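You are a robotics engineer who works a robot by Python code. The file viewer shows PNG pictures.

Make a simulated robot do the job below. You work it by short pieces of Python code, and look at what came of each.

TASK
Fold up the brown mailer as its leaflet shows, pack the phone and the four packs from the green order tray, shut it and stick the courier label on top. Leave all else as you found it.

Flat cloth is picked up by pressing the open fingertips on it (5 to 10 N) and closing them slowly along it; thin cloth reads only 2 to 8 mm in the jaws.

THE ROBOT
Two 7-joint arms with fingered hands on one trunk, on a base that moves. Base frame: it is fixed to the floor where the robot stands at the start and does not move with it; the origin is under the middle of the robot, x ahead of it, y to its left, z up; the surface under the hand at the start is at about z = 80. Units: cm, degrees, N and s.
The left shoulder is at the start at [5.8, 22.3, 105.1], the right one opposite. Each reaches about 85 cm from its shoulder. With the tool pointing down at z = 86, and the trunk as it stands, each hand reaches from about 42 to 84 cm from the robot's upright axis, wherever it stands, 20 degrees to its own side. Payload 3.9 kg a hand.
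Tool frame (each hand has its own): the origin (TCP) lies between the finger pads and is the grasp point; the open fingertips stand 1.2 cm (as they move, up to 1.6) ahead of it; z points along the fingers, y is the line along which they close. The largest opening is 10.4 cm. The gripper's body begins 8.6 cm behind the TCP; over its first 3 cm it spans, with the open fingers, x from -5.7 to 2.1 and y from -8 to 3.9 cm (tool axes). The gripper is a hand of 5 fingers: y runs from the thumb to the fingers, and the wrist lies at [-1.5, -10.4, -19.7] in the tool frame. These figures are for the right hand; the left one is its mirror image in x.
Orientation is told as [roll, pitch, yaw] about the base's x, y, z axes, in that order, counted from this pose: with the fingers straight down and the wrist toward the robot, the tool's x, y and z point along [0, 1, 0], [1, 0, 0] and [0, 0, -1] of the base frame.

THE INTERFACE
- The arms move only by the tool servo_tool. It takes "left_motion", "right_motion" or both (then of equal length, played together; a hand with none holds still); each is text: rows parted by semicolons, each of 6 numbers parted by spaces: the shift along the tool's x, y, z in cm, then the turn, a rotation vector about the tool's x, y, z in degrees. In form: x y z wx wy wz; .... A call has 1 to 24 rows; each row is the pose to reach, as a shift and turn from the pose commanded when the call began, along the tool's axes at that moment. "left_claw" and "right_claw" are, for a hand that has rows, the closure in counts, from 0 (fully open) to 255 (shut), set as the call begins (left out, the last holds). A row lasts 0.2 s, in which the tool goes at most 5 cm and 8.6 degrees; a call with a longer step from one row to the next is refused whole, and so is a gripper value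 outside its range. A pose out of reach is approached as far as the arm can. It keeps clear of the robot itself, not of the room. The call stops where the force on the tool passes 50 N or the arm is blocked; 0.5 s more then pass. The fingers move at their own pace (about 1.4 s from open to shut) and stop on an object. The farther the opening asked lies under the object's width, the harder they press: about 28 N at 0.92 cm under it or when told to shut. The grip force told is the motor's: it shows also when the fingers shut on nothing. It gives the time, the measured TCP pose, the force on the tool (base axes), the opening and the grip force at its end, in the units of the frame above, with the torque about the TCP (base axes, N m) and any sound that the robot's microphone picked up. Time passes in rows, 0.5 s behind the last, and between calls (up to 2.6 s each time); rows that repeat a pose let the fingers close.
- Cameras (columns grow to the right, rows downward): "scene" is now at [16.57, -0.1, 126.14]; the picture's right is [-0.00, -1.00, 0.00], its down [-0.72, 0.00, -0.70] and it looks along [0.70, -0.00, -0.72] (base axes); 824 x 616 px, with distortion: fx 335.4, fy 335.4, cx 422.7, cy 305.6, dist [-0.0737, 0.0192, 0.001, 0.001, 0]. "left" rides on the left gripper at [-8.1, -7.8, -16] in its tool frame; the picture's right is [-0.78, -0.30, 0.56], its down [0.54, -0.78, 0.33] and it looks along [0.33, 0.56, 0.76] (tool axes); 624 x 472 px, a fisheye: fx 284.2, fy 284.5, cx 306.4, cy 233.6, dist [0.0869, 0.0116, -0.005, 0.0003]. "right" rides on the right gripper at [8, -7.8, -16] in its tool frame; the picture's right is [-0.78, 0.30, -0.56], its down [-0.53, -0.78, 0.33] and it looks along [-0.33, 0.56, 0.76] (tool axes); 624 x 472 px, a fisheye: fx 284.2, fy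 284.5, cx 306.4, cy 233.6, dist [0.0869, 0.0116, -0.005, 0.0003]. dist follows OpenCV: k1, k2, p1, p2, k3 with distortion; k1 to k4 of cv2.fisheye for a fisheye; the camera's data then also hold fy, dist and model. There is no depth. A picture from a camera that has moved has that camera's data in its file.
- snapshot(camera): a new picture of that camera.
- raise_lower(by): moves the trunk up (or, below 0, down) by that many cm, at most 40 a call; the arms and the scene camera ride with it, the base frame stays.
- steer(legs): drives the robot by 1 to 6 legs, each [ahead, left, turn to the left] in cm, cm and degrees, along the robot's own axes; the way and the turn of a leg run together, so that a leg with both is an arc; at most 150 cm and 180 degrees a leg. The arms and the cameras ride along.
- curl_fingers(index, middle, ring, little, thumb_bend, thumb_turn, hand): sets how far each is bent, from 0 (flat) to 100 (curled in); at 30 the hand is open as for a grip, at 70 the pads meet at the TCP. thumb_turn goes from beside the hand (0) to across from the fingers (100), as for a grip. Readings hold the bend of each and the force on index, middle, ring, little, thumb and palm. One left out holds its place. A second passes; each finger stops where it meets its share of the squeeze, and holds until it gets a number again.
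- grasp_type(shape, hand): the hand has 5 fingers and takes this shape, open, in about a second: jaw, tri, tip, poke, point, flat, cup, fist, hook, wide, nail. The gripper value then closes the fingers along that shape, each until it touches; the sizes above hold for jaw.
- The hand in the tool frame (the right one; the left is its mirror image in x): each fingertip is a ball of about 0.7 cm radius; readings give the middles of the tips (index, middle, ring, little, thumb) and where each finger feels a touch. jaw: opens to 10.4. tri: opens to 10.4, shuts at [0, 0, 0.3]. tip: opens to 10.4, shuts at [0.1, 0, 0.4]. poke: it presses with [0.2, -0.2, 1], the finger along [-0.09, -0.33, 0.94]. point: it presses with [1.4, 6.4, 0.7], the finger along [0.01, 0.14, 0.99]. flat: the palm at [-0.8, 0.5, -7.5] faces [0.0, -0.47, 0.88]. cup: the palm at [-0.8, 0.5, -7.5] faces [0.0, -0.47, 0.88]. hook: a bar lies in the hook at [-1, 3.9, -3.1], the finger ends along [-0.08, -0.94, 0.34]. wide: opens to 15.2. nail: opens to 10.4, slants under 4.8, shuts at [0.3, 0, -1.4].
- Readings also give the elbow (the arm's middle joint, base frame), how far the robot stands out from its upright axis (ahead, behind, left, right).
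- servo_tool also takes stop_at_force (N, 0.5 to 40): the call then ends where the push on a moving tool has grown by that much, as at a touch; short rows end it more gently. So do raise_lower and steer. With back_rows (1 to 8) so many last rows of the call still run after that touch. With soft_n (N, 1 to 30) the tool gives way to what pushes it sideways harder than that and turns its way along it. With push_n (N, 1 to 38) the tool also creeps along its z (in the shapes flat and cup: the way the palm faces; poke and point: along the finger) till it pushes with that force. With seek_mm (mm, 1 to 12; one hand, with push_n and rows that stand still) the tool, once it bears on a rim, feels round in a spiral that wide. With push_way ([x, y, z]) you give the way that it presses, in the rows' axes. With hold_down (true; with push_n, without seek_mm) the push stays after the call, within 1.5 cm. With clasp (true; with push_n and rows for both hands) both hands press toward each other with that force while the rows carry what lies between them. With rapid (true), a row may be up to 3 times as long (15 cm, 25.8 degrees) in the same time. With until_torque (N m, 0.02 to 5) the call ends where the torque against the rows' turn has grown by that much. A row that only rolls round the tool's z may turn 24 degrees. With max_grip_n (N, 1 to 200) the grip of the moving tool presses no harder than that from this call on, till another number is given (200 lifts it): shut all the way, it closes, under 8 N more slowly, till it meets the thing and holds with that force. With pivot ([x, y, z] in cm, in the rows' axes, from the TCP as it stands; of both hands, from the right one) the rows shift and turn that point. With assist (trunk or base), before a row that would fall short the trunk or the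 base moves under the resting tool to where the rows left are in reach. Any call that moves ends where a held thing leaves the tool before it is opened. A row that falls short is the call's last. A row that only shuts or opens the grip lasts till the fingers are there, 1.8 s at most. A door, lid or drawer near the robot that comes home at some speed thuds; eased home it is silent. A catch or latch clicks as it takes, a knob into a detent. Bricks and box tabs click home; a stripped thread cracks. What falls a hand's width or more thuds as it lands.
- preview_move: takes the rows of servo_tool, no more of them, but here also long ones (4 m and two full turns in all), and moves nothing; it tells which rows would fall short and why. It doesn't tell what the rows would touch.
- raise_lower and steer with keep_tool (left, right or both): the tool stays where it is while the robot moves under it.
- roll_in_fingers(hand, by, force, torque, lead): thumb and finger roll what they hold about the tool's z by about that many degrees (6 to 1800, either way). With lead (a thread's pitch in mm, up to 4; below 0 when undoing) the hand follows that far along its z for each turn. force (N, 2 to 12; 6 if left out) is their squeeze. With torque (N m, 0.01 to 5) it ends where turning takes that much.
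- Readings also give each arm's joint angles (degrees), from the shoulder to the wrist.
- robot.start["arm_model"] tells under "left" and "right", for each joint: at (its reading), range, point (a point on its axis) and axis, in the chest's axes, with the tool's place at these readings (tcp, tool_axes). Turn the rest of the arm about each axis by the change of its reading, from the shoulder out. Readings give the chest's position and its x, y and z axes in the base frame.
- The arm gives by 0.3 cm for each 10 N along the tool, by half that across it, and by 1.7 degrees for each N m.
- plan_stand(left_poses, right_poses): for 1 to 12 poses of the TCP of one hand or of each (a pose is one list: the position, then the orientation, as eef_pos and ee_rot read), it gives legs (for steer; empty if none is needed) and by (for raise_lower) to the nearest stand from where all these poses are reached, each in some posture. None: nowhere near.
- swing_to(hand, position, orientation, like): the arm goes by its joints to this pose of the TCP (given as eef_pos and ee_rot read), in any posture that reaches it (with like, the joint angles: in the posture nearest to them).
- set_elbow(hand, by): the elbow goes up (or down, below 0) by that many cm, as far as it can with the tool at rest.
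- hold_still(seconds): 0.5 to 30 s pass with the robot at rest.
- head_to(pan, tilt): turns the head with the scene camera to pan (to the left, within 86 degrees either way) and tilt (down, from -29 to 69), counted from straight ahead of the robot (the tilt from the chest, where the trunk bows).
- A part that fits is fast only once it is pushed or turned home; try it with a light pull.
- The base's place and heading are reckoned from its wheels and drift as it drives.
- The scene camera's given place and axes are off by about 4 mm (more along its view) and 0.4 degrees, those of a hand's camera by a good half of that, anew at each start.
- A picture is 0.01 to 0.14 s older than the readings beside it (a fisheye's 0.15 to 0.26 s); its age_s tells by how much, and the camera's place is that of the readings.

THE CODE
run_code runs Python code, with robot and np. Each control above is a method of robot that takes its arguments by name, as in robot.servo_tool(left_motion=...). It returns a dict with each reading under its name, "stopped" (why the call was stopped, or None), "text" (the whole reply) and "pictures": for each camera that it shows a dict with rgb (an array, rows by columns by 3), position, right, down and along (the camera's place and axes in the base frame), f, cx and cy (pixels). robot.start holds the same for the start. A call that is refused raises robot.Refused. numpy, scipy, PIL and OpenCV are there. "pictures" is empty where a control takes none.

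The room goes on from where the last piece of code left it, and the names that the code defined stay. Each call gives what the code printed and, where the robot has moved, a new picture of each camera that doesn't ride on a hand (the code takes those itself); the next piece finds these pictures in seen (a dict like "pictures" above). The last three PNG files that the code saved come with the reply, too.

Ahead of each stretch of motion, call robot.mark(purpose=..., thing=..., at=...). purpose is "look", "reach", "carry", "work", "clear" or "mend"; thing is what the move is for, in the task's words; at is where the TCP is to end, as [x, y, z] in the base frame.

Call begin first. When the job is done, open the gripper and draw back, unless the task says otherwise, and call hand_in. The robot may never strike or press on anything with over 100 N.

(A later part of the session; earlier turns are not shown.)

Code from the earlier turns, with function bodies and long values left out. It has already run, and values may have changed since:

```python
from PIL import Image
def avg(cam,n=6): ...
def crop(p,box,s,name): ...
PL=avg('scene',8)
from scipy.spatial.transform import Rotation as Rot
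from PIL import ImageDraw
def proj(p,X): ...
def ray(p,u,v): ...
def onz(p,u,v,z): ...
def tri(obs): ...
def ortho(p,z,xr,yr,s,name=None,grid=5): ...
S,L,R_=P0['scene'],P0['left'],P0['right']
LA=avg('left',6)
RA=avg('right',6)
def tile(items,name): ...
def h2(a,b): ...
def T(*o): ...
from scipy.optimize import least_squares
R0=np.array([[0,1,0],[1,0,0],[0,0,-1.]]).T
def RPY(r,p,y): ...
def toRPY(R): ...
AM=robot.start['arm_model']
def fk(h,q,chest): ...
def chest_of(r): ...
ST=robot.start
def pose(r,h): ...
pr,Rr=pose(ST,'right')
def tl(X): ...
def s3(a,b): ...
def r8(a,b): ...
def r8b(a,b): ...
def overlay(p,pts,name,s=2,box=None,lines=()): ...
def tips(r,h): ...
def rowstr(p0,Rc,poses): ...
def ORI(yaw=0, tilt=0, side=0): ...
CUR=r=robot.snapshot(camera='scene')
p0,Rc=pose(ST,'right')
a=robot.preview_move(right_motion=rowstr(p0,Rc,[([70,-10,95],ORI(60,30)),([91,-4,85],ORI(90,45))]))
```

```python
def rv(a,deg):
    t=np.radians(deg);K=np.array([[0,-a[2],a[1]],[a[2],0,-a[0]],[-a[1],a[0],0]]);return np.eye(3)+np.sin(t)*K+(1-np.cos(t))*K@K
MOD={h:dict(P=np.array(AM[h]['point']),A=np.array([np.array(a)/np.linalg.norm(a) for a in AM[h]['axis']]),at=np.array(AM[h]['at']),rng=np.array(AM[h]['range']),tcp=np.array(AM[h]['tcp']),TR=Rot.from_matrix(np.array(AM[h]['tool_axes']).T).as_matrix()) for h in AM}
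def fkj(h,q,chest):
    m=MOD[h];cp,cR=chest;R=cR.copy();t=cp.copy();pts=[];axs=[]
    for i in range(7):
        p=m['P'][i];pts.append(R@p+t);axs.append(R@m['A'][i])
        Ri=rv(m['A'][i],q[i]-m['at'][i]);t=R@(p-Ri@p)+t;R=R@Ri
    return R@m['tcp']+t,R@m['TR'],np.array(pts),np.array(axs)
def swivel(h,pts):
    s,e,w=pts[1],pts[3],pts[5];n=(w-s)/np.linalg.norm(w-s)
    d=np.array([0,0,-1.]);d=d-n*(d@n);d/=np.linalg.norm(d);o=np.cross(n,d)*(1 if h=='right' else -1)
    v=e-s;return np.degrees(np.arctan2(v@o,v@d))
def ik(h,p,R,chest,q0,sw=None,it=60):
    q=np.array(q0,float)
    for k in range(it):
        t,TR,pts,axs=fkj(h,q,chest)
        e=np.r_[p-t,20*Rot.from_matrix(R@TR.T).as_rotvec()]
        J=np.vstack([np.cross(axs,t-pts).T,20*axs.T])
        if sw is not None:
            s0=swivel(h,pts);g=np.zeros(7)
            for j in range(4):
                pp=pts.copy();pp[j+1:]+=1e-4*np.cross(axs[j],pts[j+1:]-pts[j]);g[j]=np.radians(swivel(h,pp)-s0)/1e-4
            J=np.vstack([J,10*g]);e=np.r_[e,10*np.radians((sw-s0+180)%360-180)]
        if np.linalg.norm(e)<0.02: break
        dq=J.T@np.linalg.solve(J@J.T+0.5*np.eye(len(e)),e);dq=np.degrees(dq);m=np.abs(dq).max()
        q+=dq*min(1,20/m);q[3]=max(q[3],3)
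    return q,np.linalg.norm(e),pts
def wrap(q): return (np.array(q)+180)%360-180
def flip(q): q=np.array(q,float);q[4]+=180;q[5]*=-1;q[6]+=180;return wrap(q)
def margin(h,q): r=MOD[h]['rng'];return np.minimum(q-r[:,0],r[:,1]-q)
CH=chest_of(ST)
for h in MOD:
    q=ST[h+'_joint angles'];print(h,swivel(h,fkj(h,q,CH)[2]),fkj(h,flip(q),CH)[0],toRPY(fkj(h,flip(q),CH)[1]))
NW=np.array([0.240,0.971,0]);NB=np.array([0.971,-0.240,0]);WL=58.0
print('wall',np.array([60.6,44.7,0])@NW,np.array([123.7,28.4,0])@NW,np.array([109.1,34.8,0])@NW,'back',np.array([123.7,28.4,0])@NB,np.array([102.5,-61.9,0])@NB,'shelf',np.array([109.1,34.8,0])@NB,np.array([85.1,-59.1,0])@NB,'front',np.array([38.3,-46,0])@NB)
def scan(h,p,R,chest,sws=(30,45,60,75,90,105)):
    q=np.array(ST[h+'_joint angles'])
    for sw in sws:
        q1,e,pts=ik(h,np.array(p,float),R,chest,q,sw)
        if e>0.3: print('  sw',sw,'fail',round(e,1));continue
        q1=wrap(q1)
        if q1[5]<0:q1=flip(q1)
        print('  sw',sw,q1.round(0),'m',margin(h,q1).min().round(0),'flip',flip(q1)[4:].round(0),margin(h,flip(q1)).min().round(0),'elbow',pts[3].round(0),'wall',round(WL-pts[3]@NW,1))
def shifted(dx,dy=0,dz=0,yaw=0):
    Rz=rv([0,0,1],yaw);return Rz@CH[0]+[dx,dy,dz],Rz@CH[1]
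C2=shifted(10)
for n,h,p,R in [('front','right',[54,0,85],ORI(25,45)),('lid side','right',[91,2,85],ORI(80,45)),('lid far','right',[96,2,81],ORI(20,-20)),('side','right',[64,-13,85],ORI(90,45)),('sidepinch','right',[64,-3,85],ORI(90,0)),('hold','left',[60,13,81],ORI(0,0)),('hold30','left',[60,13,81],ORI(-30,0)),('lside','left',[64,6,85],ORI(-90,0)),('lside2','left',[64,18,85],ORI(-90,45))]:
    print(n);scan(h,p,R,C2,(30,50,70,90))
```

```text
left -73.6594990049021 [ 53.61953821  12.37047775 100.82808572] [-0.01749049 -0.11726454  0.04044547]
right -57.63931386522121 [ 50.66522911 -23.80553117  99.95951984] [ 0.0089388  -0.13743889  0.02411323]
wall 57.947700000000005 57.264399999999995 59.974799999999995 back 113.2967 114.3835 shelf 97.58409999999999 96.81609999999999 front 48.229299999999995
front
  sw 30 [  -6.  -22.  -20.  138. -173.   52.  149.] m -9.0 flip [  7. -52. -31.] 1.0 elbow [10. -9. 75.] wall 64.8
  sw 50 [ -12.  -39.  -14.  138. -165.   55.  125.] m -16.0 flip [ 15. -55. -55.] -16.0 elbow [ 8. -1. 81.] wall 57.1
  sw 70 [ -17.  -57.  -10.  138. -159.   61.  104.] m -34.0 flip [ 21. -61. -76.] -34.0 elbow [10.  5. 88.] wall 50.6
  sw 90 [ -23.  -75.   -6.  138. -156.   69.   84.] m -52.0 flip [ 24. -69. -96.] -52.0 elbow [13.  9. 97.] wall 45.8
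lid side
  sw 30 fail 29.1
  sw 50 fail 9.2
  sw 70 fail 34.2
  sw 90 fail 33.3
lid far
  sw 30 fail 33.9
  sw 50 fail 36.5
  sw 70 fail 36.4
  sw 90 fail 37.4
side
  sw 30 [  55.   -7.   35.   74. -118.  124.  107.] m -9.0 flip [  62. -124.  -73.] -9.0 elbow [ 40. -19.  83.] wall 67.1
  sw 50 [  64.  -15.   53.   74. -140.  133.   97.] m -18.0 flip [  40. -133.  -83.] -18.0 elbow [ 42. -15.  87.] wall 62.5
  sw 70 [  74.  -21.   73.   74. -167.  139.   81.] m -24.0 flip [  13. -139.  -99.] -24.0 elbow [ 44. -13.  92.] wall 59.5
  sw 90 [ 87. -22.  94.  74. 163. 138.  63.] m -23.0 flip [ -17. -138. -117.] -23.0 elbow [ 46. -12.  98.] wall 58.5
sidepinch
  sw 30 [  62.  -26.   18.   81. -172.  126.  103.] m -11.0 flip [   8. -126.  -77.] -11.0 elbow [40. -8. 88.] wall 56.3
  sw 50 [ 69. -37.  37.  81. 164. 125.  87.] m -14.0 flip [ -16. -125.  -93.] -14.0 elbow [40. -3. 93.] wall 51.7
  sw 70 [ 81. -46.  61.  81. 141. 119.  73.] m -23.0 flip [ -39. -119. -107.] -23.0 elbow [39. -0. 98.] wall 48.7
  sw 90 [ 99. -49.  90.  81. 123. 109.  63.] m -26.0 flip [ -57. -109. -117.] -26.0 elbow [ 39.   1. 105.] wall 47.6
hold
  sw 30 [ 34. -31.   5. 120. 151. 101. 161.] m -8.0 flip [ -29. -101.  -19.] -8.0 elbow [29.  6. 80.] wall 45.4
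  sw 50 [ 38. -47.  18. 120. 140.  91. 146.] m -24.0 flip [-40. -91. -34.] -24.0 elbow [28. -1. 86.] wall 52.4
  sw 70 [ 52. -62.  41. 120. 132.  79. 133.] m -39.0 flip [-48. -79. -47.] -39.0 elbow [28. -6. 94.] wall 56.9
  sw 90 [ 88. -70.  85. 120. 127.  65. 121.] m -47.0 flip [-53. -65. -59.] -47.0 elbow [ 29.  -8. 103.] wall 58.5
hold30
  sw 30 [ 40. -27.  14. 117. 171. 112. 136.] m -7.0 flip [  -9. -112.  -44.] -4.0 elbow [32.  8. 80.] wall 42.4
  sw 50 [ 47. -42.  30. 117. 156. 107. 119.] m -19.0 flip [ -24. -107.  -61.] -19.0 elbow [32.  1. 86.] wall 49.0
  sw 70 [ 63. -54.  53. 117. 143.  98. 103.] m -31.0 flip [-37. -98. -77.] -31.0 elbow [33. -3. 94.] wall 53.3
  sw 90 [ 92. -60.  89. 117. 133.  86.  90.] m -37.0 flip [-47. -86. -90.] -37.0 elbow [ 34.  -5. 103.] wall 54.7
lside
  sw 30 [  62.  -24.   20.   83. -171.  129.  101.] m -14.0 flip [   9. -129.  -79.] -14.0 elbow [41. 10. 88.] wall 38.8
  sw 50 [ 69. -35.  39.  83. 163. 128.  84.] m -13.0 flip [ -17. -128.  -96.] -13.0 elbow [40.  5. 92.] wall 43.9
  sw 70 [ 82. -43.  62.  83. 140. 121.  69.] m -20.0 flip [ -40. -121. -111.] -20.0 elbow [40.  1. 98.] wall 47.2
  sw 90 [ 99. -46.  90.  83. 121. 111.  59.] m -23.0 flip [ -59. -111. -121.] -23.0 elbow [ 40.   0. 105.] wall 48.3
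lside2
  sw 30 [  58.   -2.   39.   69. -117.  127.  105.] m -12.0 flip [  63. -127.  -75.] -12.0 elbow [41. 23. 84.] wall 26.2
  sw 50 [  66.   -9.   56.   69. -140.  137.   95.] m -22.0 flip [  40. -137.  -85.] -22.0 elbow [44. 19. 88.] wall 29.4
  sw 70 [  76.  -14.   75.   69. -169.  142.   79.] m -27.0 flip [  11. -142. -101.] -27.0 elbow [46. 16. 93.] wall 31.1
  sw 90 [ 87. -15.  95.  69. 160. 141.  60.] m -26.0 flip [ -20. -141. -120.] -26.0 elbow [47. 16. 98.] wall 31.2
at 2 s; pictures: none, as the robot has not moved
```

```python
def swivel(h,pts):
    s,e,w=pts[1],pts[3],pts[5];n=(w-s)/np.linalg.norm(w-s)
    d=np.array([0,0,-1.]);d=d-n*(d@n);d/=np.linalg.norm(d);o=np.cross(n,d)*(-1 if h=='right' else 1)
    v=e-s;return np.degrees(np.arctan2(v@o,v@d))
def scan(h,p,R,chest,sws=(20,45,70,95)):
    q=np.array(ST[h+'_joint angles'])
    for sw in sws:
        q1,e,pts=ik(h,np.array(p,float),R,chest,q,sw)
        if e>0.3: print('  sw',sw,'fail; reach',np.linalg.norm(np.array(p)+R@[1.5 if h=='left' else -1.5,-10.4,-19.7]-pts[1]).round(1));break
        q1=wrap(q1)
        if q1[5]<0:q1=flip(q1)
        print('  sw',sw,q1.round(0),'m',margin(h,q1).min().round(0),'flip',flip(q1)[4:].round(0),margin(h,flip(q1)).min().round(0),'el',pts[3].round(0),'wall',round(WL-pts[3]@NW,1))
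for n,h,p,R in [('front','right',[54,0,85],ORI(25,45)),('lid side','right',[91,2,85],ORI(45,45)),('lid far','right',[96,2,81],ORI(20,20)),('side','right',[64,-13,85],ORI(70,45)),('sidepinch','right',[64,-3,85],ORI(90,0)),('hold','left',[60,13,81],ORI(0,0)),('hold30','left',[60,13,81],ORI(-30,0)),('lside','left',[64,6,85],ORI(-90,0)),('lside2','left',[64,18,85],ORI(-70,45))]:
    print(n);scan(h,p,R,C2)
```

```text
front
  sw 20 [  17.   17.  -42.  138.  164.   56. -151.] m 0.0 flip [-16. -56.  29.] 6.0 el [ 21. -30.  74.] wall 82.4
  sw 45 [  36.   31.  -61.  138.  157.   64. -125.] m 6.0 flip [-23. -64.  55.] 6.0 el [ 30. -38.  79.] wall 87.3
  sw 70 [  62.   37.  -87.  138.  156.   74. -101.] m 6.0 flip [-24. -74.  79.] 6.0 el [ 38. -40.  88.] wall 88.2
  sw 95 [  89.   33. -114.  138.  158.   83.  -79.] m 6.0 flip [-22. -83. 101.] 6.0 el [ 44. -39.  99.] wall 85.0
lid side
  sw 20 [ 82.  -6. -23.  11. -74.  35.  89.] m 9.0 flip [106. -35. -91.] 9.0 el [ 47. -18.  97.] wall 64.5
  sw 45 [ 84.  -4. -47.  11. -47.  33.  87.] m 9.0 flip [133. -33. -93.] 9.0 el [ 48. -19.  97.] wall 64.7
  sw 70 [ 86.  -3. -72.  11. -19.  32.  83.] m 9.0 flip [161. -32. -97.] 3.0 el [ 48. -19.  98.] wall 64.9
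  sw 95 [ 88.  -3. -96.  10.   9.  32.  79.] m 8.0 flip [-171.  -32. -101.] -7.0 el [ 48. -19.  98.] wall 64.8
lid far
  sw 20 fail; reach 68.0
side
  sw 20 [ 35.  21.  -1.  94. -87.  75. 124.] m 40.0 flip [ 93. -75. -56.] 40.0 el [ 31. -34.  78.] wall 83.6
  sw 45 [ 39.  38. -20.  94. -68.  56. 119.] m 50.0 flip [112. -56. -61.] 50.0 el [ 30. -42.  83.] wall 91.5
  sw 70 [ 53.  53. -48.  94. -42.  41. 105.] m 50.0 flip [138. -41. -75.] 26.0 el [ 31. -48.  91.] wall 96.6
  sw 95 [ 83.  59. -91.  94.  -2.  33.  75.] m 50.0 flip [ 178.  -33. -105.] -14.0 el [ 34. -49. 100.] wall 97.9
sidepinch
  sw 20 [  63.    4.  -22.   81. -120.  107.  134.] m 8.0 flip [  60. -107.  -46.] 8.0 el [ 43. -24.  87.] wall 70.9
  sw 45 [  72.   17.  -43.   81. -100.   91.  140.] m 24.0 flip [ 80. -91. -40.] 24.0 el [ 44. -31.  91.] wall 77.2
  sw 70 [ 86.  26. -68.  81. -82.  74. 140.] m 32.0 flip [ 98. -74. -40.] 41.0 el [ 45. -35.  98.] wall 81.2
  sw 95 [103.  29. -96.  81. -61.  58. 134.] m 38.0 flip [119. -58. -46.] 45.0 el [ 46. -36. 107.] wall 82.2
hold
  sw 20 [  40.   10.  -23.  120. -173.  110. -153.] m -9.0 flip [   7. -110.   27.] 5.0 el [34. 27. 78.] wall 23.3
  sw 45 [  52.   28.  -41.  120. -155.  104. -131.] m 9.0 flip [  25. -104.   49.] 11.0 el [37. 36. 84.] wall 13.7
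  sw 70 [  72.   40.  -66.  120. -141.   92. -112.] m 23.0 flip [ 39. -92.  68.] 23.0 el [39. 42. 94.] wall 7.6
  sw 95 [ 100.   43.  -99.  120. -131.   76.  -96.] m 24.0 flip [ 49. -76.  84.] 24.0 el [ 41.  43. 105.] wall 6.1
hold30
  sw 20 [  40.   14.  -16.  117. -150.  103. -178.] m -6.0 flip [  30. -103.    2.] 12.0 el [34. 30. 79.] wall 21.0
  sw 45 [  50.   33.  -34.  117. -136.   90. -161.] m 11.0 flip [ 44. -90.  19.] 25.0 el [35. 39. 84.] wall 11.6
  sw 70 [  69.   47.  -61.  117. -126.   73. -146.] m 26.0 flip [ 54. -73.  34.] 27.0 el [37. 45. 94.] wall 5.5
  sw 95 [ 100.   50.  -99.  117. -120.   54. -133.] m 27.0 flip [ 60. -54.  47.] 27.0 el [ 38.  46. 105.] wall 3.8
lside
  sw 20 [  62.    7.  -20.   83. -118.  109.  132.] m 6.0 flip [  62. -109.  -48.] 6.0 el [43. 26. 87.] wall 22.7
  sw 45 [ 71.  21. -41.  83. -99.  92. 138.] m 23.0 flip [ 81. -92. -42.] 23.0 el [44. 33. 91.] wall 15.7
  sw 70 [ 85.  30. -67.  83. -81.  75. 138.] m 34.0 flip [ 99. -75. -42.] 40.0 el [44. 37. 98.] wall 11.3
  sw 95 [103.  32. -96.  83. -60.  59. 132.] m 40.0 flip [120. -59. -48.] 44.0 el [ 44.  38. 107.] wall 10.2
lside2
  sw 20 [ 35.  24.   4.  91. -83.  80. 120.] m 35.0 flip [ 97. -80. -60.] 35.0 el [31. 36. 79.] wall 16.0
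  sw 45 [ 37.  41. -15.  91. -64.  63. 115.] m 52.0 flip [116. -63. -65.] 48.0 el [29. 43. 84.] wall 8.9
  sw 70 [ 50.  56. -42.  91. -39.  48. 101.] m 53.0 flip [141. -48. -79.] 23.0 el [30. 49. 91.] wall 3.7
  sw 95 [ 80.  63. -87.  91.  -4.  41.  77.] m 53.0 flip [ 176.  -41. -103.] -12.0 el [ 31.  51. 100.] wall 1.3
at 2 s; pictures: none, as the robot has not moved
```

```python
BOX=dict(x=67.06,y=7.47,yaw=-2.3,z=80.15,front=0,back=0,lid=0,flap=0,wingL=0,wingR=0,efL=0,efR=0,ebL=0,ebR=0,sL=0,sR=0,iL=0,iR=0)
DU,DV=6.43,10.78
def Bf(B=None):
    B=B or BOX;return np.array([B['x'],B['y'],B['z']]),rv([0,0,1],B['yaw'])
def bw(u,v,z,B=None):
    o,R=Bf(B);return R@np.array([u,v,0.])+[o[0],o[1],80+z]
def wb(X,B=None):
    o,R=Bf(B);return (np.asarray(X)-[o[0],o[1],80])@R
def panels(B=None):
    B=B or BOX;o,R=Bf(B);P={}
    def child(F,p,axis,ang):
        t,Q=F;p=np.array([p[0],p[1],0.]);Ri=rv(axis,ang);return (t+Q@(p-Ri@p),Q@Ri)
    def put(n,F,poly): P[n]=np.array([[a,b,0.] for a,b in poly])@F[1].T+F[0]
    F0=(o,R);put('base',F0,[(-DU,-DV),(DU,-DV),(DU,DV),(-DU,DV)])
    w=10.48;H=6.95;Hb=7.3;Ld=12.35;lw=9.75
    Ff=child(F0,(-DU,0),[0,1,0],B['front']);put('front',Ff,[(-DU,-w),(-DU,w),(-DU-H,w),(-DU-H,-w)])
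    Fb=child(F0,(DU,0),[0,-1,0],B['back']);put('back',Fb,[(DU,-w),(DU,w),(DU+Hb,w),(DU+Hb,-w)])
    a=DU+Hb;Fl=child(Fb,(a,0),[0,-1,0],B['lid']);put('lid',Fl,[(a,-lw),(a,lw),(a+Ld,lw),(a+Ld,-lw)])
    b=a+Ld;Fp=child(Fl,(b,0),[0,-1,0],B['flap']);put('flap',Fp,[(b,-9.25),(b,9.25),(b+4.6,9.25),(b+5.8,8.8),(b+6.3,7.6),(b+6.3,-7.6),(b+5.8,-8.8),(b+4.6,-9.25)])
    for s,n in((1,'L'),(-1,'R')):
        F=child(Fl,(0,s*lw),[s,0,0],B['wing'+n]);put('wing'+n,F,[(a+.15,s*lw),(a+.9,s*(lw+2.3)),(a+2.6,s*(lw+4.3)),(a+5.2,s*(lw+6.1)),(a+9.5,s*(lw+6.1)),(a+11.6,s*lw)])
        F=child(Ff,(0,s*w),[s,0,0],B['ef'+n]);put('ef'+n,F,[(-DU-.3,s*w),(-DU-.3,s*(w+6)),(-DU-5.2,s*(w+6)),(-DU-6.6,s*(w+3.5)),(-DU-6.6,s*w)])
        F=child(Fb,(0,s*w),[s,0,0],B['eb'+n]);put('eb'+n,F,[(DU+.3,s*w),(DU+.3,s*(w+6)),(DU+5.2,s*(w+6)),(DU+6.6,s*(w+3.5)),(DU+6.6,s*w)])
        Fs=child(F0,(0,s*DV),[s,0,0],B['s'+n]);c=DV+7.0;put('s'+n,Fs,[(-6.5,s*DV),(6.5,s*DV),(6.5,s*c),(-6.5,s*c)])
        F1=child(Fs,(0,s*c),[s,0,0],B['i'+n]/2);d=c+.72;put('p'+n,F1,[(-6.5,s*c),(6.5,s*c),(6.5,s*d),(-6.5,s*d)])
        F2=child(F1,(0,s*d),[s,0,0],B['i'+n]/2);e=d+6.8;put('i'+n,F2,[(-5.95,s*d),(5.95,s*d),(5.95,s*e),(-5.95,s*e)])
        for k in(1,-1): put(f'slot{n}{k}',F0,[(k*2,s*9.93),(k*4.7,s*9.93),(k*4.7,s*10.43),(k*2,s*10.43)])
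    return P
def show(p,B=None,name=None,s=3,box=None,pts=(),only=None):
    P=panels(B);return overlay(p,pts,name,s,box,[np.r_[v,v[:1]] for k,v in P.items() if only is None or k in only])
show(LA,None,'a.png',4,(240,60,580,350));show(RA,None,'b.png',5,(0,0,260,240))
# scene camera correction from shared points
def o2w(c,r,z=80.15): return np.array([100-r/20,45-c/20,z])
prs=[((948,591),(955.5,596.5)),((943,726),(950.5,732)),((536,575),(547,582)),((532,713),(543,717)),((732,903),(740,907)),((1062,902),(1071,906)),((1079,426),(1087,436)),((951,385),(960,391)),((553,371),(566,376)),((1075,192),(1084,205)),((402,879),(412,884)),((944,934),(951,935))]
UV=[proj(S,o2w(*a,80))[0] for a,b in prs];XX=[o2w(*b,80) for a,b in prs]
for X,uv in [(tips(ST,'left')[4],h2(630,536)),(tips(ST,'left')[0],h2(676,433)),(tips(ST,'right')[0],h2(1162,467)),(tips(ST,'right')[4],h2(1243,579)),([38.3,-46,80],h2(1447,829))]:
    XX.append(np.array(X));UV.append(np.array(uv))
def corr(p,c):
    q=dict(p);A=np.array([p['right'],p['down'],p['along']]).T;A=Rot.from_matrix(A).as_matrix()
    q['position']=np.array(p['position'])+A@c[:3];A=A@Rot.from_rotvec(c[3:],degrees=True).as_matrix();q['right'],q['down'],q['along']=A.T;return q
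f=lambda c:np.r_[((proj(corr(S,c),XX)-UV)*np.r_[np.ones(12),np.full(5,.5)][:,None]).ravel()/0.5,c[:3]/[.4,.4,.6],c[3:]/.4]
sol=least_squares(f,np.zeros(6));CS=sol.x;print(CS.round(2),(proj(corr(S,CS),XX)-UV).round(1))
show(corr(S,CS),None,'c.png',5,(240,190,530,350))
```

```text
[ 0.28 -0.19  0.32 -0.28  0.11 -0.02] [[-0.1 -0.1]
 [-0.1  0.3]
 [-0.1  0.1]
 [ 0.  -0.1]
 [-0.3  0.4]
 [ 0.6  0.4]
 [ 0.3  0.3]
 [ 0.2 -0.4]
 [ 0.4 -0.6]
 [ 0.4  0.1]
 [-0.6  0.5]
 [-0.2 -0.2]
 [ 0.5 -0.5]
 [ 0.7  0. ]
 [ 0.3 -0.7]
 [-1.2 -1. ]
 [-1.  -0.8]]
at 2 s; pictures: a.png, b.png, c.png
```

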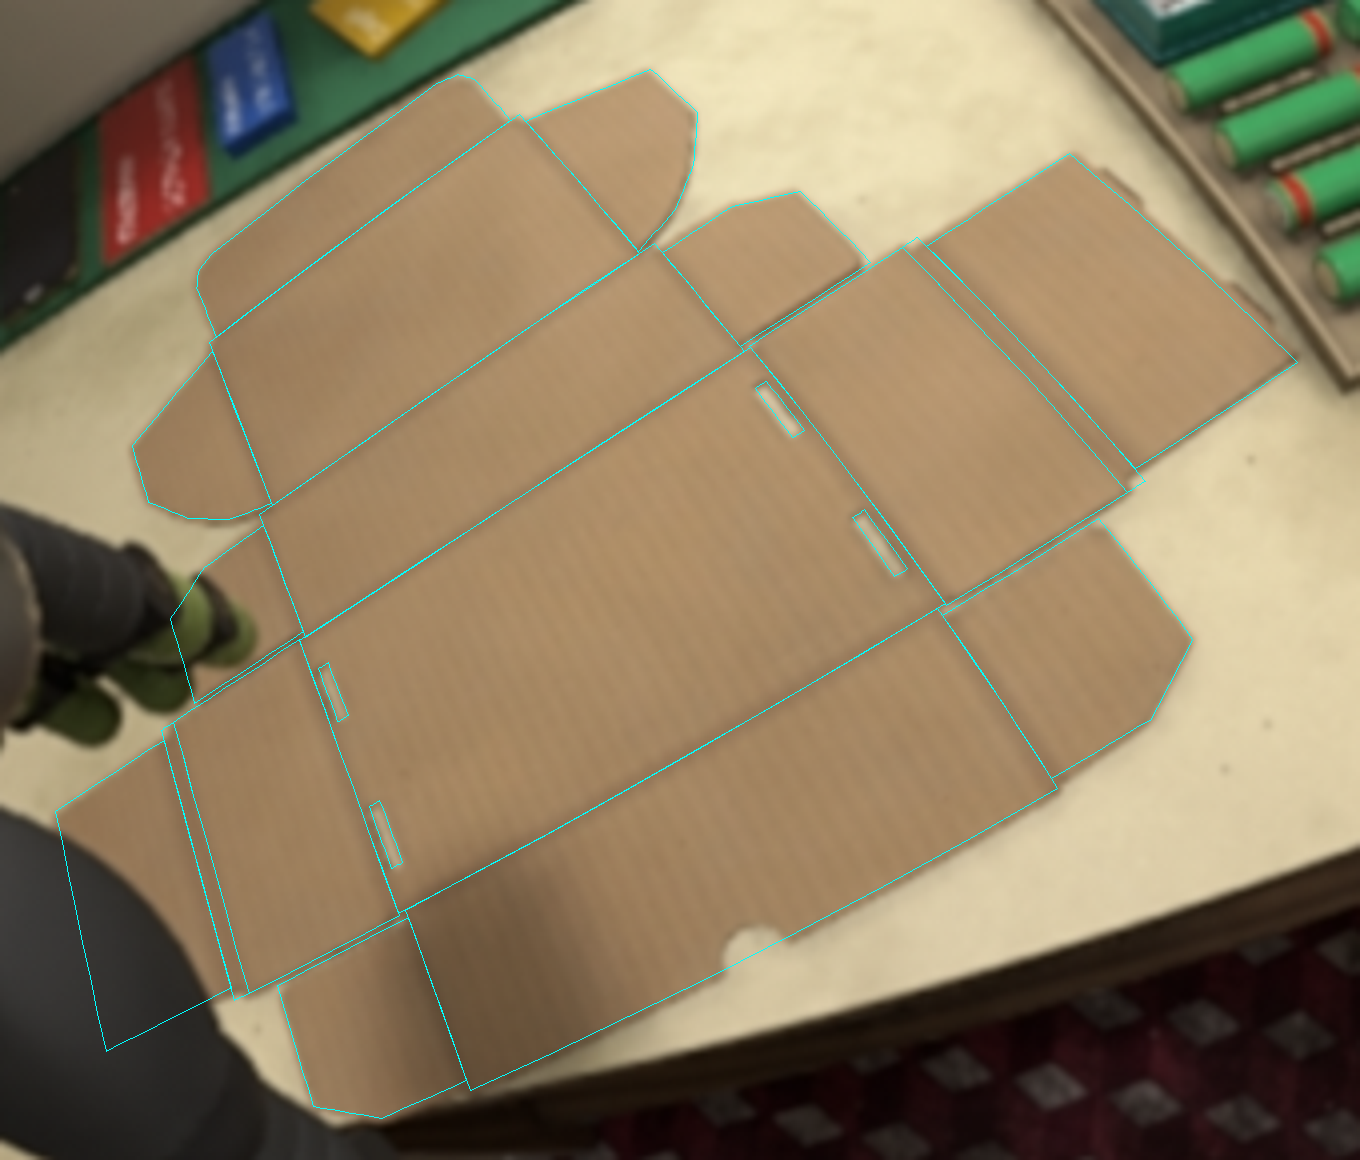

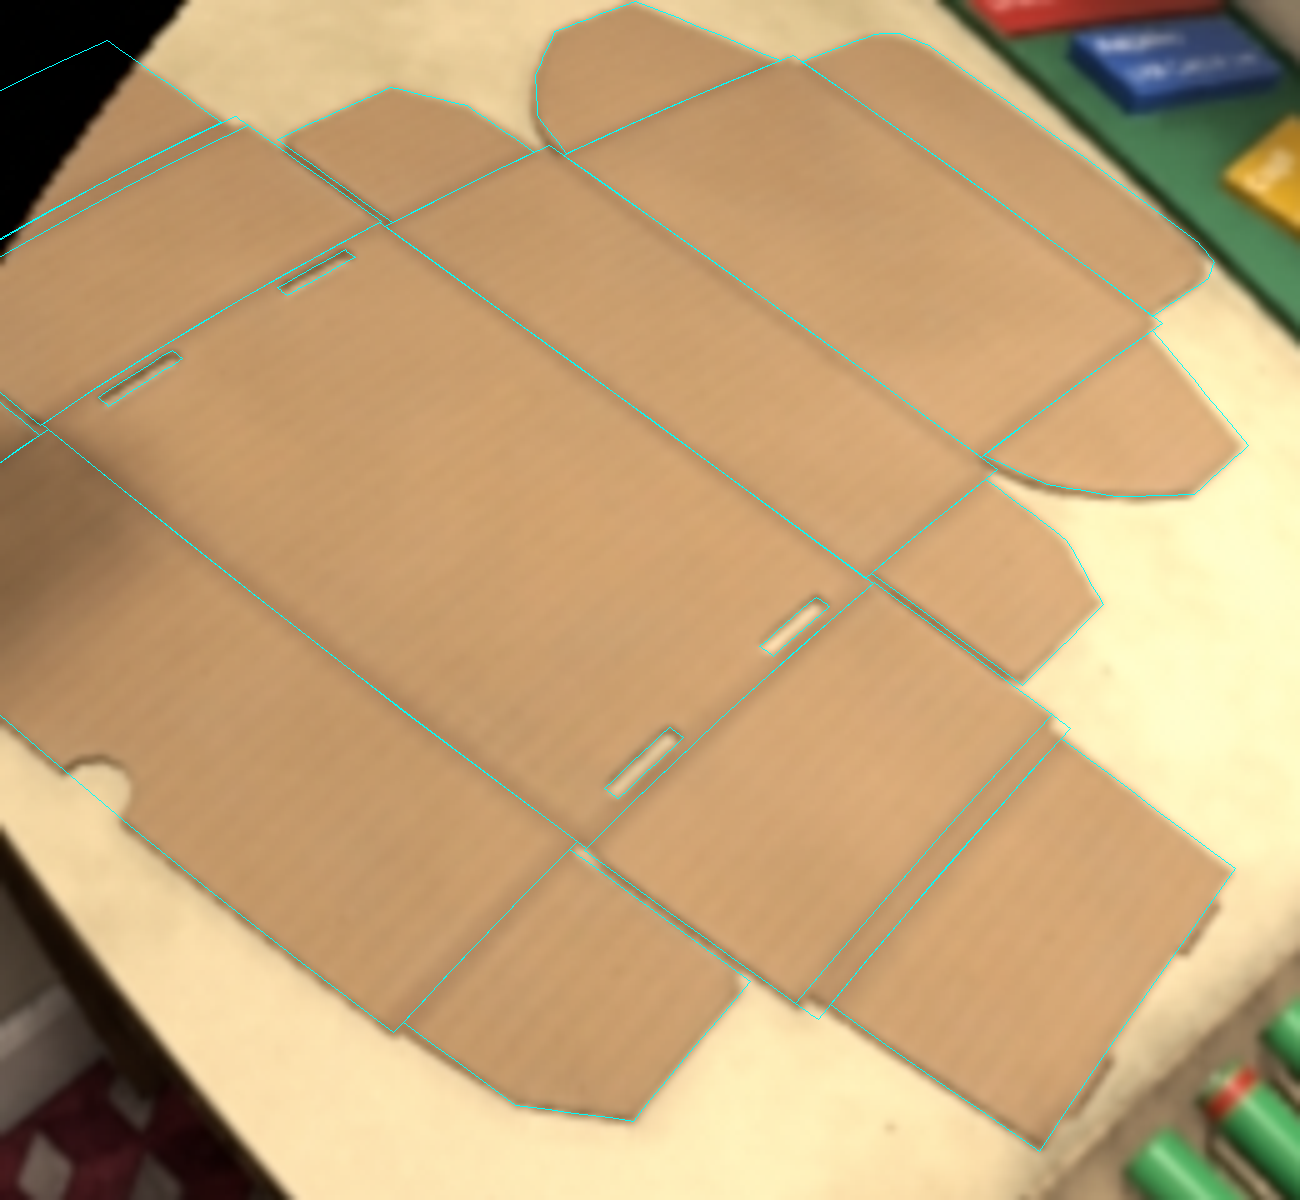

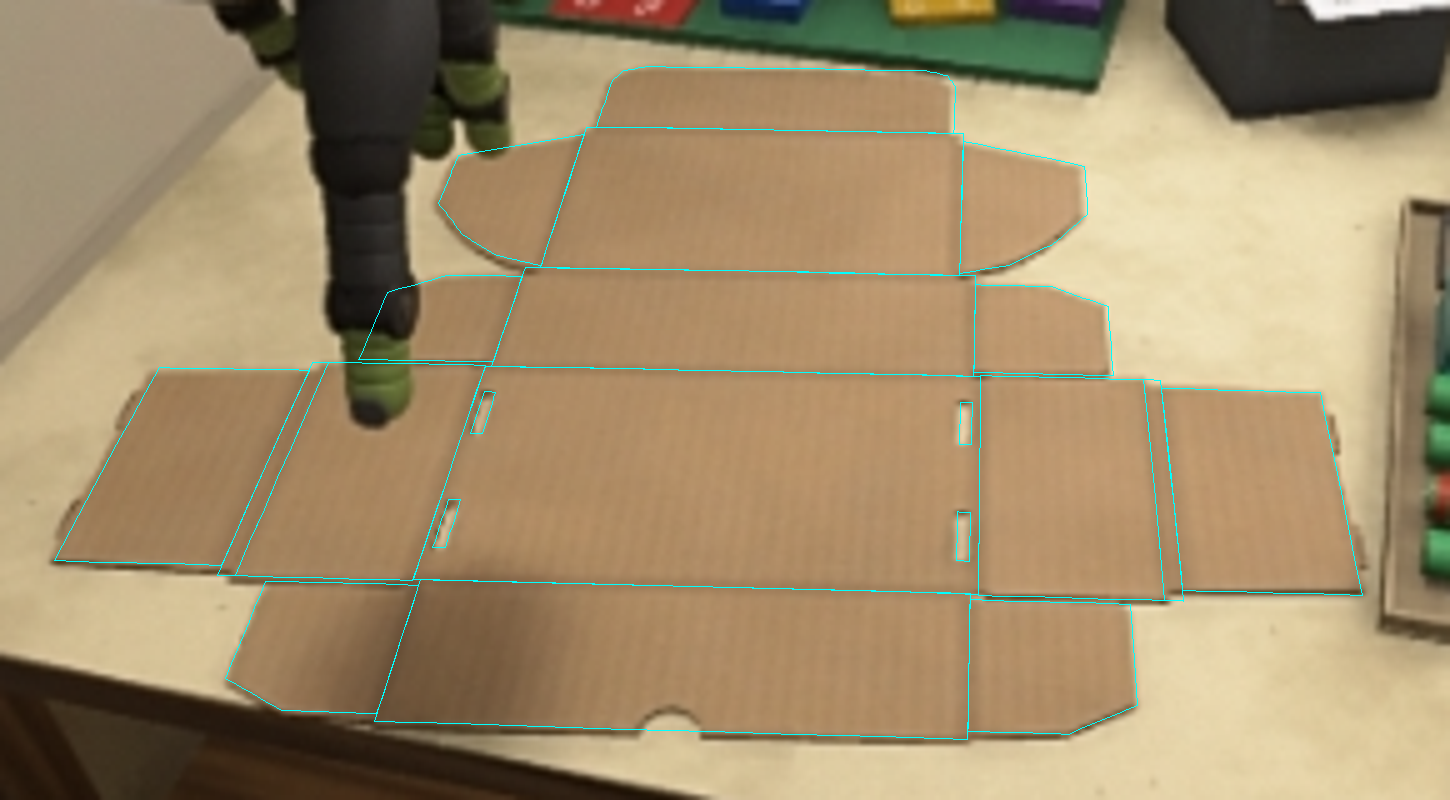

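```python
MCP=np.array([[1.0,1.2,-7.8],[-1.0,1.5,-7.7],[-2.9,1.2,-7.9],[-4.6,0.6,-8.2]]);FL=[9.4,9.4,9.4,8.3]
TIPS_OPEN=np.array([[0.6,5.9,0.3],[-1.1,5.9,0.4],[-2.8,6,0],[-4.3,5.7,-1.9],[0,-6,0.2]])
TIPS_SHUT=np.array([[0.6,0.7,0.4],[-1.1,0.7,0.4],[-2.7,0.8,0],[-4.2,1,-1.2],[0,-0.8,0.3]])
def jaw(op): a=op/10.4;return TIPS_SHUT+(TIPS_OPEN-TIPS_SHUT)*a
def hand_sph(h,tp):
    # tp in right-hand convention
    Sx=[]
    for i in range(4):
        a,b=MCP[i],tp[i];d=b-a;c=np.linalg.norm(d);n=np.array([0,d[2],-d[1]])/c
        bul=np.sqrt(max(0.1,3*c*(FL[i]-c)/8)) if c<FL[i] else .3;bul=min(bul*1.1,3.2)
        for t in (1,.88,.76,.62,.48,.32,.16): Sx.append(np.r_[a+d*t+n*bul*4*t*(1-t),0.7+0.35*(1-t)])
    a=np.array([0,-2.8,-10.]);b=tp[4];d=b-a;n=np.array([0,-d[2],d[1]])/np.linalg.norm(d)
    bul=np.clip((b[1]+6)*0.25,0,2.5)+0.1
    for t in (1,.9,.8,.68,.56,.42,.28,.12): Sx.append(np.r_[a+d*t+n*bul*4*t*(1-t),0.75+1.1*(1-t)])
    for x in (0.8,-1.6,-4.1):
        for y,z in((1.2,-8.3),(-1.0,-10),(-3,-11.7)): Sx.append([x,y,z,1.7])
    Sx+=[[-1.5,-5.5,-13.4,3.8],[-1.5,-8,-16.5,4.2],[-1.5,-10.4,-19.7,6.2],[-1.5,-13,-23.2,5],[8.4,-8.5,-17.2,2.5],[4.5,-8,-16.5,1.3]]
    Sx=np.array(Sx,float)
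    if h=='left': Sx[:,0]*=-1
    return Sx
def world_sph(h,p,R,tp,pts=None):
    s=hand_sph(h,tp);s[:,:3]=s[:,:3]@R.T+p
    if pts is not None:
        ex=[np.r_[pts[1]+(pts[3]-pts[1])*t,6.5] for t in(.3,.55,.8)]+[np.r_[pts[3],7.3]]+[np.r_[pts[3]+(pts[5]-pts[3])*t,6.8] for t in(.25,.5,.72)]
        s=np.r_[s,ex]
    return s
def dbox(X,c,half,yaw):
    q=np.abs((X-c)@rv([0,0,1],yaw))-half;return np.linalg.norm(np.maximum(q,0),axis=1)+np.minimum(q.max(1),0)
def rbox(b0,b1,n0,n1,z0,z1): return (NB*(b0+b1)/2+NW*(n0+n1)/2+[0,0,(z0+z1)/2],np.array([b1-b0,n1-n0,z1-z0])/2,-13.9)
ROOM={'wallL':rbox(-50,200,57.5,100,0,250),'wallB':rbox(113.7,200,-100,100,0,250),'table':rbox(48.2,113,-35.5,57,60,80),'shelf':rbox(96.5,114,-37,58,110.5,140),'cab':rbox(-40,78,-100,-36,0,90),'batt':rbox(61,88,-35,-3.5,80,83.5),'jig':rbox(50.5,59,-31,-6,80,83),'printer':(np.array([100.5,-21.7,83.5]),np.array([5.3,5.9,3.6]),13)}
ROFF=np.zeros(3)
def room_clear(s): return {k:float((dbox(s[:,:3]-ROFF,*v)-s[:,3]).min()) for k,v in ROOM.items()}
def pair_clear(a,b): return float((np.linalg.norm(a[:,None,:3]-b[None,:,:3],axis=2)-a[:,None,3]-b[None,:,3]).min())
def panel_clear(s,B=None):
    out={}
    for k,P in panels(B).items():
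        if k.startswith('slot'): continue
        n=np.cross(P[1]-P[0],P[2]-P[0]);n/=np.linalg.norm(n);X=s[:,:3];dd=(X-P[0])@n;ins=np.ones(len(X),bool);de=np.full(len(X),1e9)
        for i in range(len(P)):
            a,b=P[i],P[(i+1)%len(P)];e=b-a;ins&=(np.cross(e,X-a)@n)>=0
            t=np.clip((X-a)@e/(e@e),0,1);de=np.minimum(de,np.linalg.norm(X-a-t[:,None]*e,axis=1))
        d=np.where(ins,np.abs(dd),de)-s[:,3]-0.1;out[k]=(round(float(d.min()),1),int(d.argmin()))
    return out
def near(d,lim): return {k:(round(v,1) if np.isscalar(v) else v) for k,v in d.items() if (v if np.isscalar(v) else v[0])<lim}
def swingcheck(h,q0,q1,chest,tp,other=None):
    for t in np.linspace(0,1,9):
        q=np.array(q0)*(1-t)+np.array(q1)*t;p,R,pts,_=fkj(h,q,chest);s=world_sph(h,p,R,tp,pts)
        print(round(t,2),p.round(0),near(room_clear(s),8),'' if other is None else round(pair_clear(s,other),1))
qL0,qR0=np.array(ST['left_joint angles']),np.array(ST['right_joint angles'])
def sph_q(h,q,chest,tp): p,R,pts,_=fkj(h,q,chest);return world_sph(h,p,R,tp,pts)
print(room_clear(sph_q('left',qL0,CH,TIPS_OPEN)),room_clear(sph_q('right',qR0,CH,TIPS_OPEN)))
def sol(h,p,R,chest,sw):
    q,e,pts=ik(h,np.array(p,float),R,chest,ST[h+'_joint angles'],sw);q=wrap(q)
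    if q[5]>0:q=flip(q)
    return q,e
qL1,e=sol('left',[58,14,92],ORI(0,10),CH,40);print(qL1.round(0),e)
swingcheck('left',qL0,qL1,CH,TIPS_OPEN,sph_q('right',qR0,CH,TIPS_OPEN))
qR1,e=sol('right',[45,-12,92],ORI(30,25),CH,55);print(qR1.round(0),e)
swingcheck('right',qR0,qR1,CH,TIPS_OPEN,sph_q('left',qL1,CH,TIPS_OPEN))
for by in (0,):
    for x in (60,70,80,90,100): print(x,robot.plan_stand(right_poses=[[x,-22,86,0,0,0]])['text'].replace('\n',' '))
```

```text
{'wallL': 3.847529988891748, 'wallB': 58.08286528092098, 'table': 19.7462136106129, 'shelf': 42.043508142253415, 'cab': 55.41391460117213, 'batt': 33.65609202273896, 'jig': 34.307477109022884, 'printer': 46.268268584609714} {'wallL': 59.86865490914104, 'wallB': 51.57170552410212, 'table': 15.630895013062442, 'shelf': 35.40101436093384, 'cab': 3.3790562626849523, 'batt': 15.383327072018744, 'jig': 15.056770029340154, 'printer': 39.25790315138847}
[  65.   22.  -34.  110.   24. -103.   39.] 0.0002303532620047326
0.0 [ 54.  12. 101.] {'wallL': 3.8} 14.6
0.12 [ 49.  -1. 103.] {'wallL': 4.4} 15.5
0.25 [ 45.  -8. 113.] {'wallL': 5.0} 6.2
0.38 [ 45.  -8. 124.] {'wallL': 5.7} 2.1
0.5 [ 51.  -1. 131.] {'wallL': 6.4} 11.0
0.62 [ 60.   7. 128.] {'wallL': 7.2} 19.5
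0.75 [ 66.  12. 118.] {'wallL': 8.0} 21.2
0.88 [ 65.  14. 104.] {} 18.7
1.0 [58. 14. 92.] {} 18.6
[ 50.  48. -31. 142.  42. -75.  37.] 0.000672360428653259
0.0 [ 51. -24. 100.] {'cab': 3.4} 18.6
0.12 [ 47. -11. 101.] {'cab': 1.7} 14.6
0.25 [ 40.  -3. 108.] {'cab': 0.0} 3.5
0.38 [ 37.  -2. 117.] {'cab': -1.6} 6.5
0.5 [ 40.  -5. 124.] {'cab': -3.1} 11.8
0.62 [ 46.  -9. 124.] {'cab': -4.6} 14.0
0.75 [ 52. -12. 116.] {'cab': -6.0} 13.0
0.88 [ 52. -12. 104.] {'cab': -7.4} 11.6
1.0 [ 45. -12.  92.] {'cab': -8.6} 15.7
60 legs: [] by: 0.0
70 legs: [] by: -10.0
80 legs: [[15.0, 0.0, 0.0]] by: 0.0
90 legs: [[22.5, 0.0, 0.0]] by: -10.0
100 legs: [[22.5, 0.0, 0.0], [0.0, 0.0, 30.0]] by: -10.0
at 2 s; pictures: scene
```

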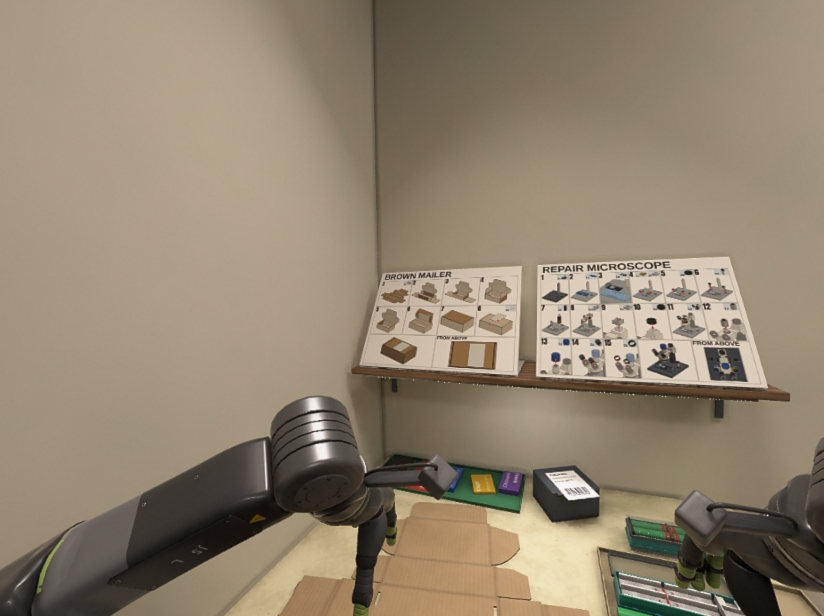

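```python
ortho(corr(S,CS),26.5,(0,70),(-45,45),12,'a.png');ortho(LA,26.5,(0,70),(-45,45),12,'b.png')
qR1,e=sol('right',[68,-16,98],ORI(8,25),CH,75);print(qR1.round(0),e)
swingcheck('right',qR0,qR1,CH,TIPS_OPEN,sph_q('left',qL0,CH,TIPS_OPEN))
qL1,e=sol('left',[51,10,91],ORI(-10,8),CH,35);print(qL1.round(0),e)
swingcheck('left',qL0,qL1,CH,TIPS_OPEN,sph_q('right',qR1,CH,TIPS_OPEN))
for t in (0,.5,1):
    C=shifted(16*t,-3*t,0,8*t);print(fkj('left',qL1,C)[0].round(1),near(room_clear(sph_q('left',qL1,C,TIPS_OPEN)),15),fkj('right',qR1,C)[0].round(1),near(room_clear(sph_q('right',qR1,C,TIPS_OPEN)),15))
```

```text
[ 93.  41. -70.  96.  41. -63.  50.] 9.402511826263449e-05
0.0 [ 51. -24. 100.] {'cab': 3.4} 14.6
0.12 [ 49. -12. 102.] {'cab': 3.6} 14.2
0.25 [ 47.  -4. 109.] {'cab': 3.8} 8.1
0.38 [ 47.  -1. 118.] {'cab': 4.1} 3.6
0.5 [ 52.  -3. 125.] {'cab': 4.4} 1.5
0.62 [ 61.  -7. 125.] {'cab': 4.7} 9.8
0.75 [ 68. -11. 119.] {'cab': 5.0} 15.8
0.88 [ 71. -14. 109.] {'cab': 5.4} 14.3
1.0 [ 68. -16.  98.] {'cab': 5.8} 12.4
[  59.   18.  -32.  122.   26. -111.   36.] 0.0010512599164130341
0.0 [ 54.  12. 101.] {'wallL': 3.8} 12.4
0.12 [ 48.  -2. 103.] {'wallL': 4.6} 6.3
0.25 [ 42. -10. 113.] {'wallL': 5.5} 1.7
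0.38 [ 41.  -9. 125.] {'wallL': 6.4} 5.6
0.5 [ 47.  -2. 131.] {'wallL': 7.4} 12.2
0.62 [ 56.   5. 128.] {} 13.2
0.75 [ 61.   9. 116.] {} 12.7
0.88 [ 60.  10. 102.] {} 13.4
1.0 [51. 10. 91.] {} 14.0
[51. 10. 91.] {'wallL': 12.3, 'table': 10.7} [ 68. -16.  98.] {'table': 14.5, 'cab': 5.8, 'batt': 11.2, 'jig': 13.7}
[58.2 12.  91. ] {'wallL': 10.3, 'table': 9.2} [ 77.  -12.7  98. ] {'table': 14.5, 'shelf': 14.7, 'cab': 6.9, 'batt': 13.1, 'jig': 12.5}
[65.1 14.  91. ] {'wallL': 8.6, 'table': 8.9} [85.6 -9.4 98. ] {'table': 14.5, 'shelf': 8.8, 'cab': 8.8, 'batt': 12.0, 'jig': 12.7, 'printer': 14.4}
at 2 s; pictures: a.png, b.png
```

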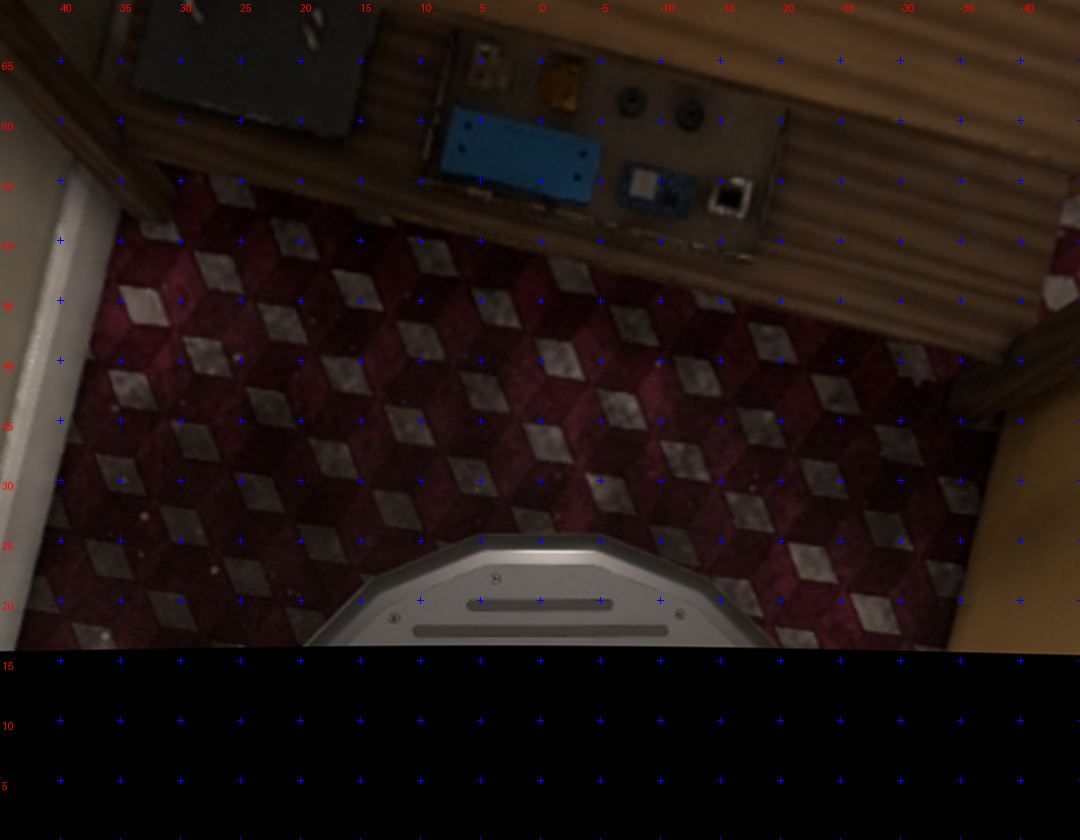

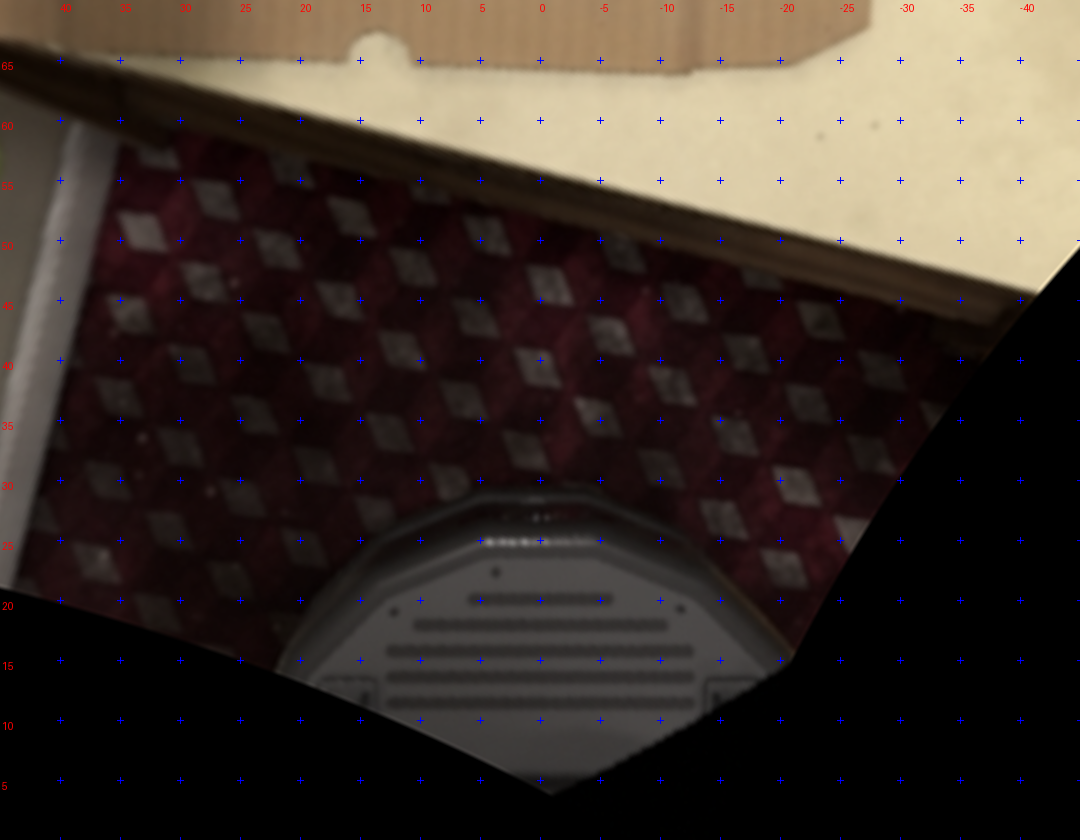

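```python
def swingmin(h,q0,q1,chest,tp,other):
    a=b=99
    for t in np.linspace(0,1,17):
        s=sph_q(h,np.array(q0)*(1-t)+np.array(q1)*t,chest,tp);a=min(a,min(room_clear(s).values()));b=min(b,pair_clear(s,other))
    return round(a,1),round(b,1)
sL0=sph_q('left',qL0,CH,TIPS_OPEN);sR0=sph_q('right',qR0,CH,TIPS_OPEN)
for pR,yw,sw in [([68,-16,98],8,75),([70,-26,98],8,75),([72,-28,96],10,65),([72,-28,96],25,65),([72,-28,96],-5,65),([74,-22,96],8,60)]:
    qR1,e=sol('right',pR,ORI(yw,25),CH,sw);sR=sph_q('right',qR1,CH,TIPS_OPEN)
    for pL,swl in [([53,12,92],38)]:
        qL1,e2=sol('left',pL,ORI(-10,12),CH,swl);sL=sph_q('left',qL1,CH,TIPS_OPEN)
        print(pR,yw,sw,'R first',swingmin('right',qR0,qR1,CH,TIPS_OPEN,sL0),swingmin('left',qL0,qL1,CH,TIPS_OPEN,sR),'L first',swingmin('left',qL0,qL1,CH,TIPS_OPEN,sR0),swingmin('right',qR0,qR1,CH,TIPS_OPEN,sL),qL1.round(0))
```

```text
[68, -16, 98] 8 75 R first (3.4, 0.8) (3.8, 1.5) L first (3.8, 0.6) (3.4, 6.9) [  59.   23.  -31.  122.   28. -104.   35.]
[70, -26, 98] 8 75 R first (3.4, 4.5) (3.8, 7.6) L first (3.8, 0.6) (3.4, 9.7) [  59.   23.  -31.  122.   28. -104.   35.]
[72, -28, 96] 10 65 R first (2.0, 6.9) (3.8, 11.0) L first (3.8, 0.6) (2.0, 10.8) [  59.   23.  -31.  122.   28. -104.   35.]
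[72, -28, 96] 25 65 R first (2.8, 6.8) (3.8, 14.2) L first (3.8, 0.6) (2.8, 11.5) [  59.   23.  -31.  122.   28. -104.   35.]
[72, -28, 96] -5 65 R first (1.7, 6.1) (3.8, 9.7) L first (3.8, 0.6) (1.7, 10.2) [  59.   23.  -31.  122.   28. -104.   35.]
[74, -22, 96] 8 60 R first (2.0, 5.9) (3.8, 7.9) L first (3.8, 0.6) (2.0, 10.0) [  59.   23.  -31.  122.   28. -104.   35.]
at 2 s; pictures: none, as the robot has not moved
```

```python
def brief(r,hands=('left','right')):
    global CUR
    CUR=r
    print('t',r['t'],'stopped:',r['stopped'])
    for h in hands:
        print(h,r[h+'_eef_pos'],r[h+'_ee_rot'],'F',r[h+'_contact_force'],'T',r[h+'_wrist_torque'],'op',r[h+'_opening'],'g',r[h+'_grip_force'],'ff',r[h+'_finger forces'])
        q=np.array(r[h+'_joint angles']);p,R,pts,_=fkj(h,q,chest_of(r))
        print('   q',q.round(0),'sw',round(swivel(h,pts)),'near',near(room_clear(world_sph(h,*pose(r,h),rtips(r,h),pts)),6))
    known=('t','trunk','robot x','stands','chest','head','left_','right_')
    for ln in r['text'].split('\n'):
        if not (ln.startswith(known[1:]) or ln.startswith('t:')) or 'touch' in ln or 'mean' in ln: print('  >',ln)
def rtips(r,h):
    t=np.array(r[h+'_fingertips'],float)
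    if h=='left': t[:,0]*=-1
    return t
robot.mark(purpose="reach", thing="brown mailer", at=[72,-26,98])
robot.head_to(pan=2,tilt=42)
qR1,e=sol('right',[72,-26,98],ORI(12,25),CH,78);print(qR1.round(0),swingmin('right',qR0,qR1,CH,TIPS_OPEN,sL0))
r=robot.swing_to(hand='right',position=[72,-26,98],orientation=list(toRPY(ORI(12,25))),like=list(qR1));brief(r)
```

```text
[ 97.  48. -74.  82.  60. -46.  29.] (3.4, 5.1)
t 8.8 stopped: None
left [53.73, 12.19, 100.63] [0.1, 0.1, 0.0] F [-0.7, 1.3, 0.2] T [0.0, 0.01, 0.03] op 10.32 g 0.0 ff [0.0, 0.0, 0.0, 0.1, 0.1, 0.1]
   q [ 102.   35.  -65.  106. -116.  101. -118.] sw 74 near {'wallL': 3.9}
right [71.88, -26.06, 98.06] [0.0, -25.1, 11.9] F [-0.2, 0.4, -0.2] T [-0.01, -0.02, -0.05] op 10.36 g 0.1 ff [0.0, 0.0, 0.1, 0.1, 0.1, 0.1]
   q [ 95.  48. -72.  82.  59. -47.  28.] sw 76 near {}
at 9 s; pictures: scene
```

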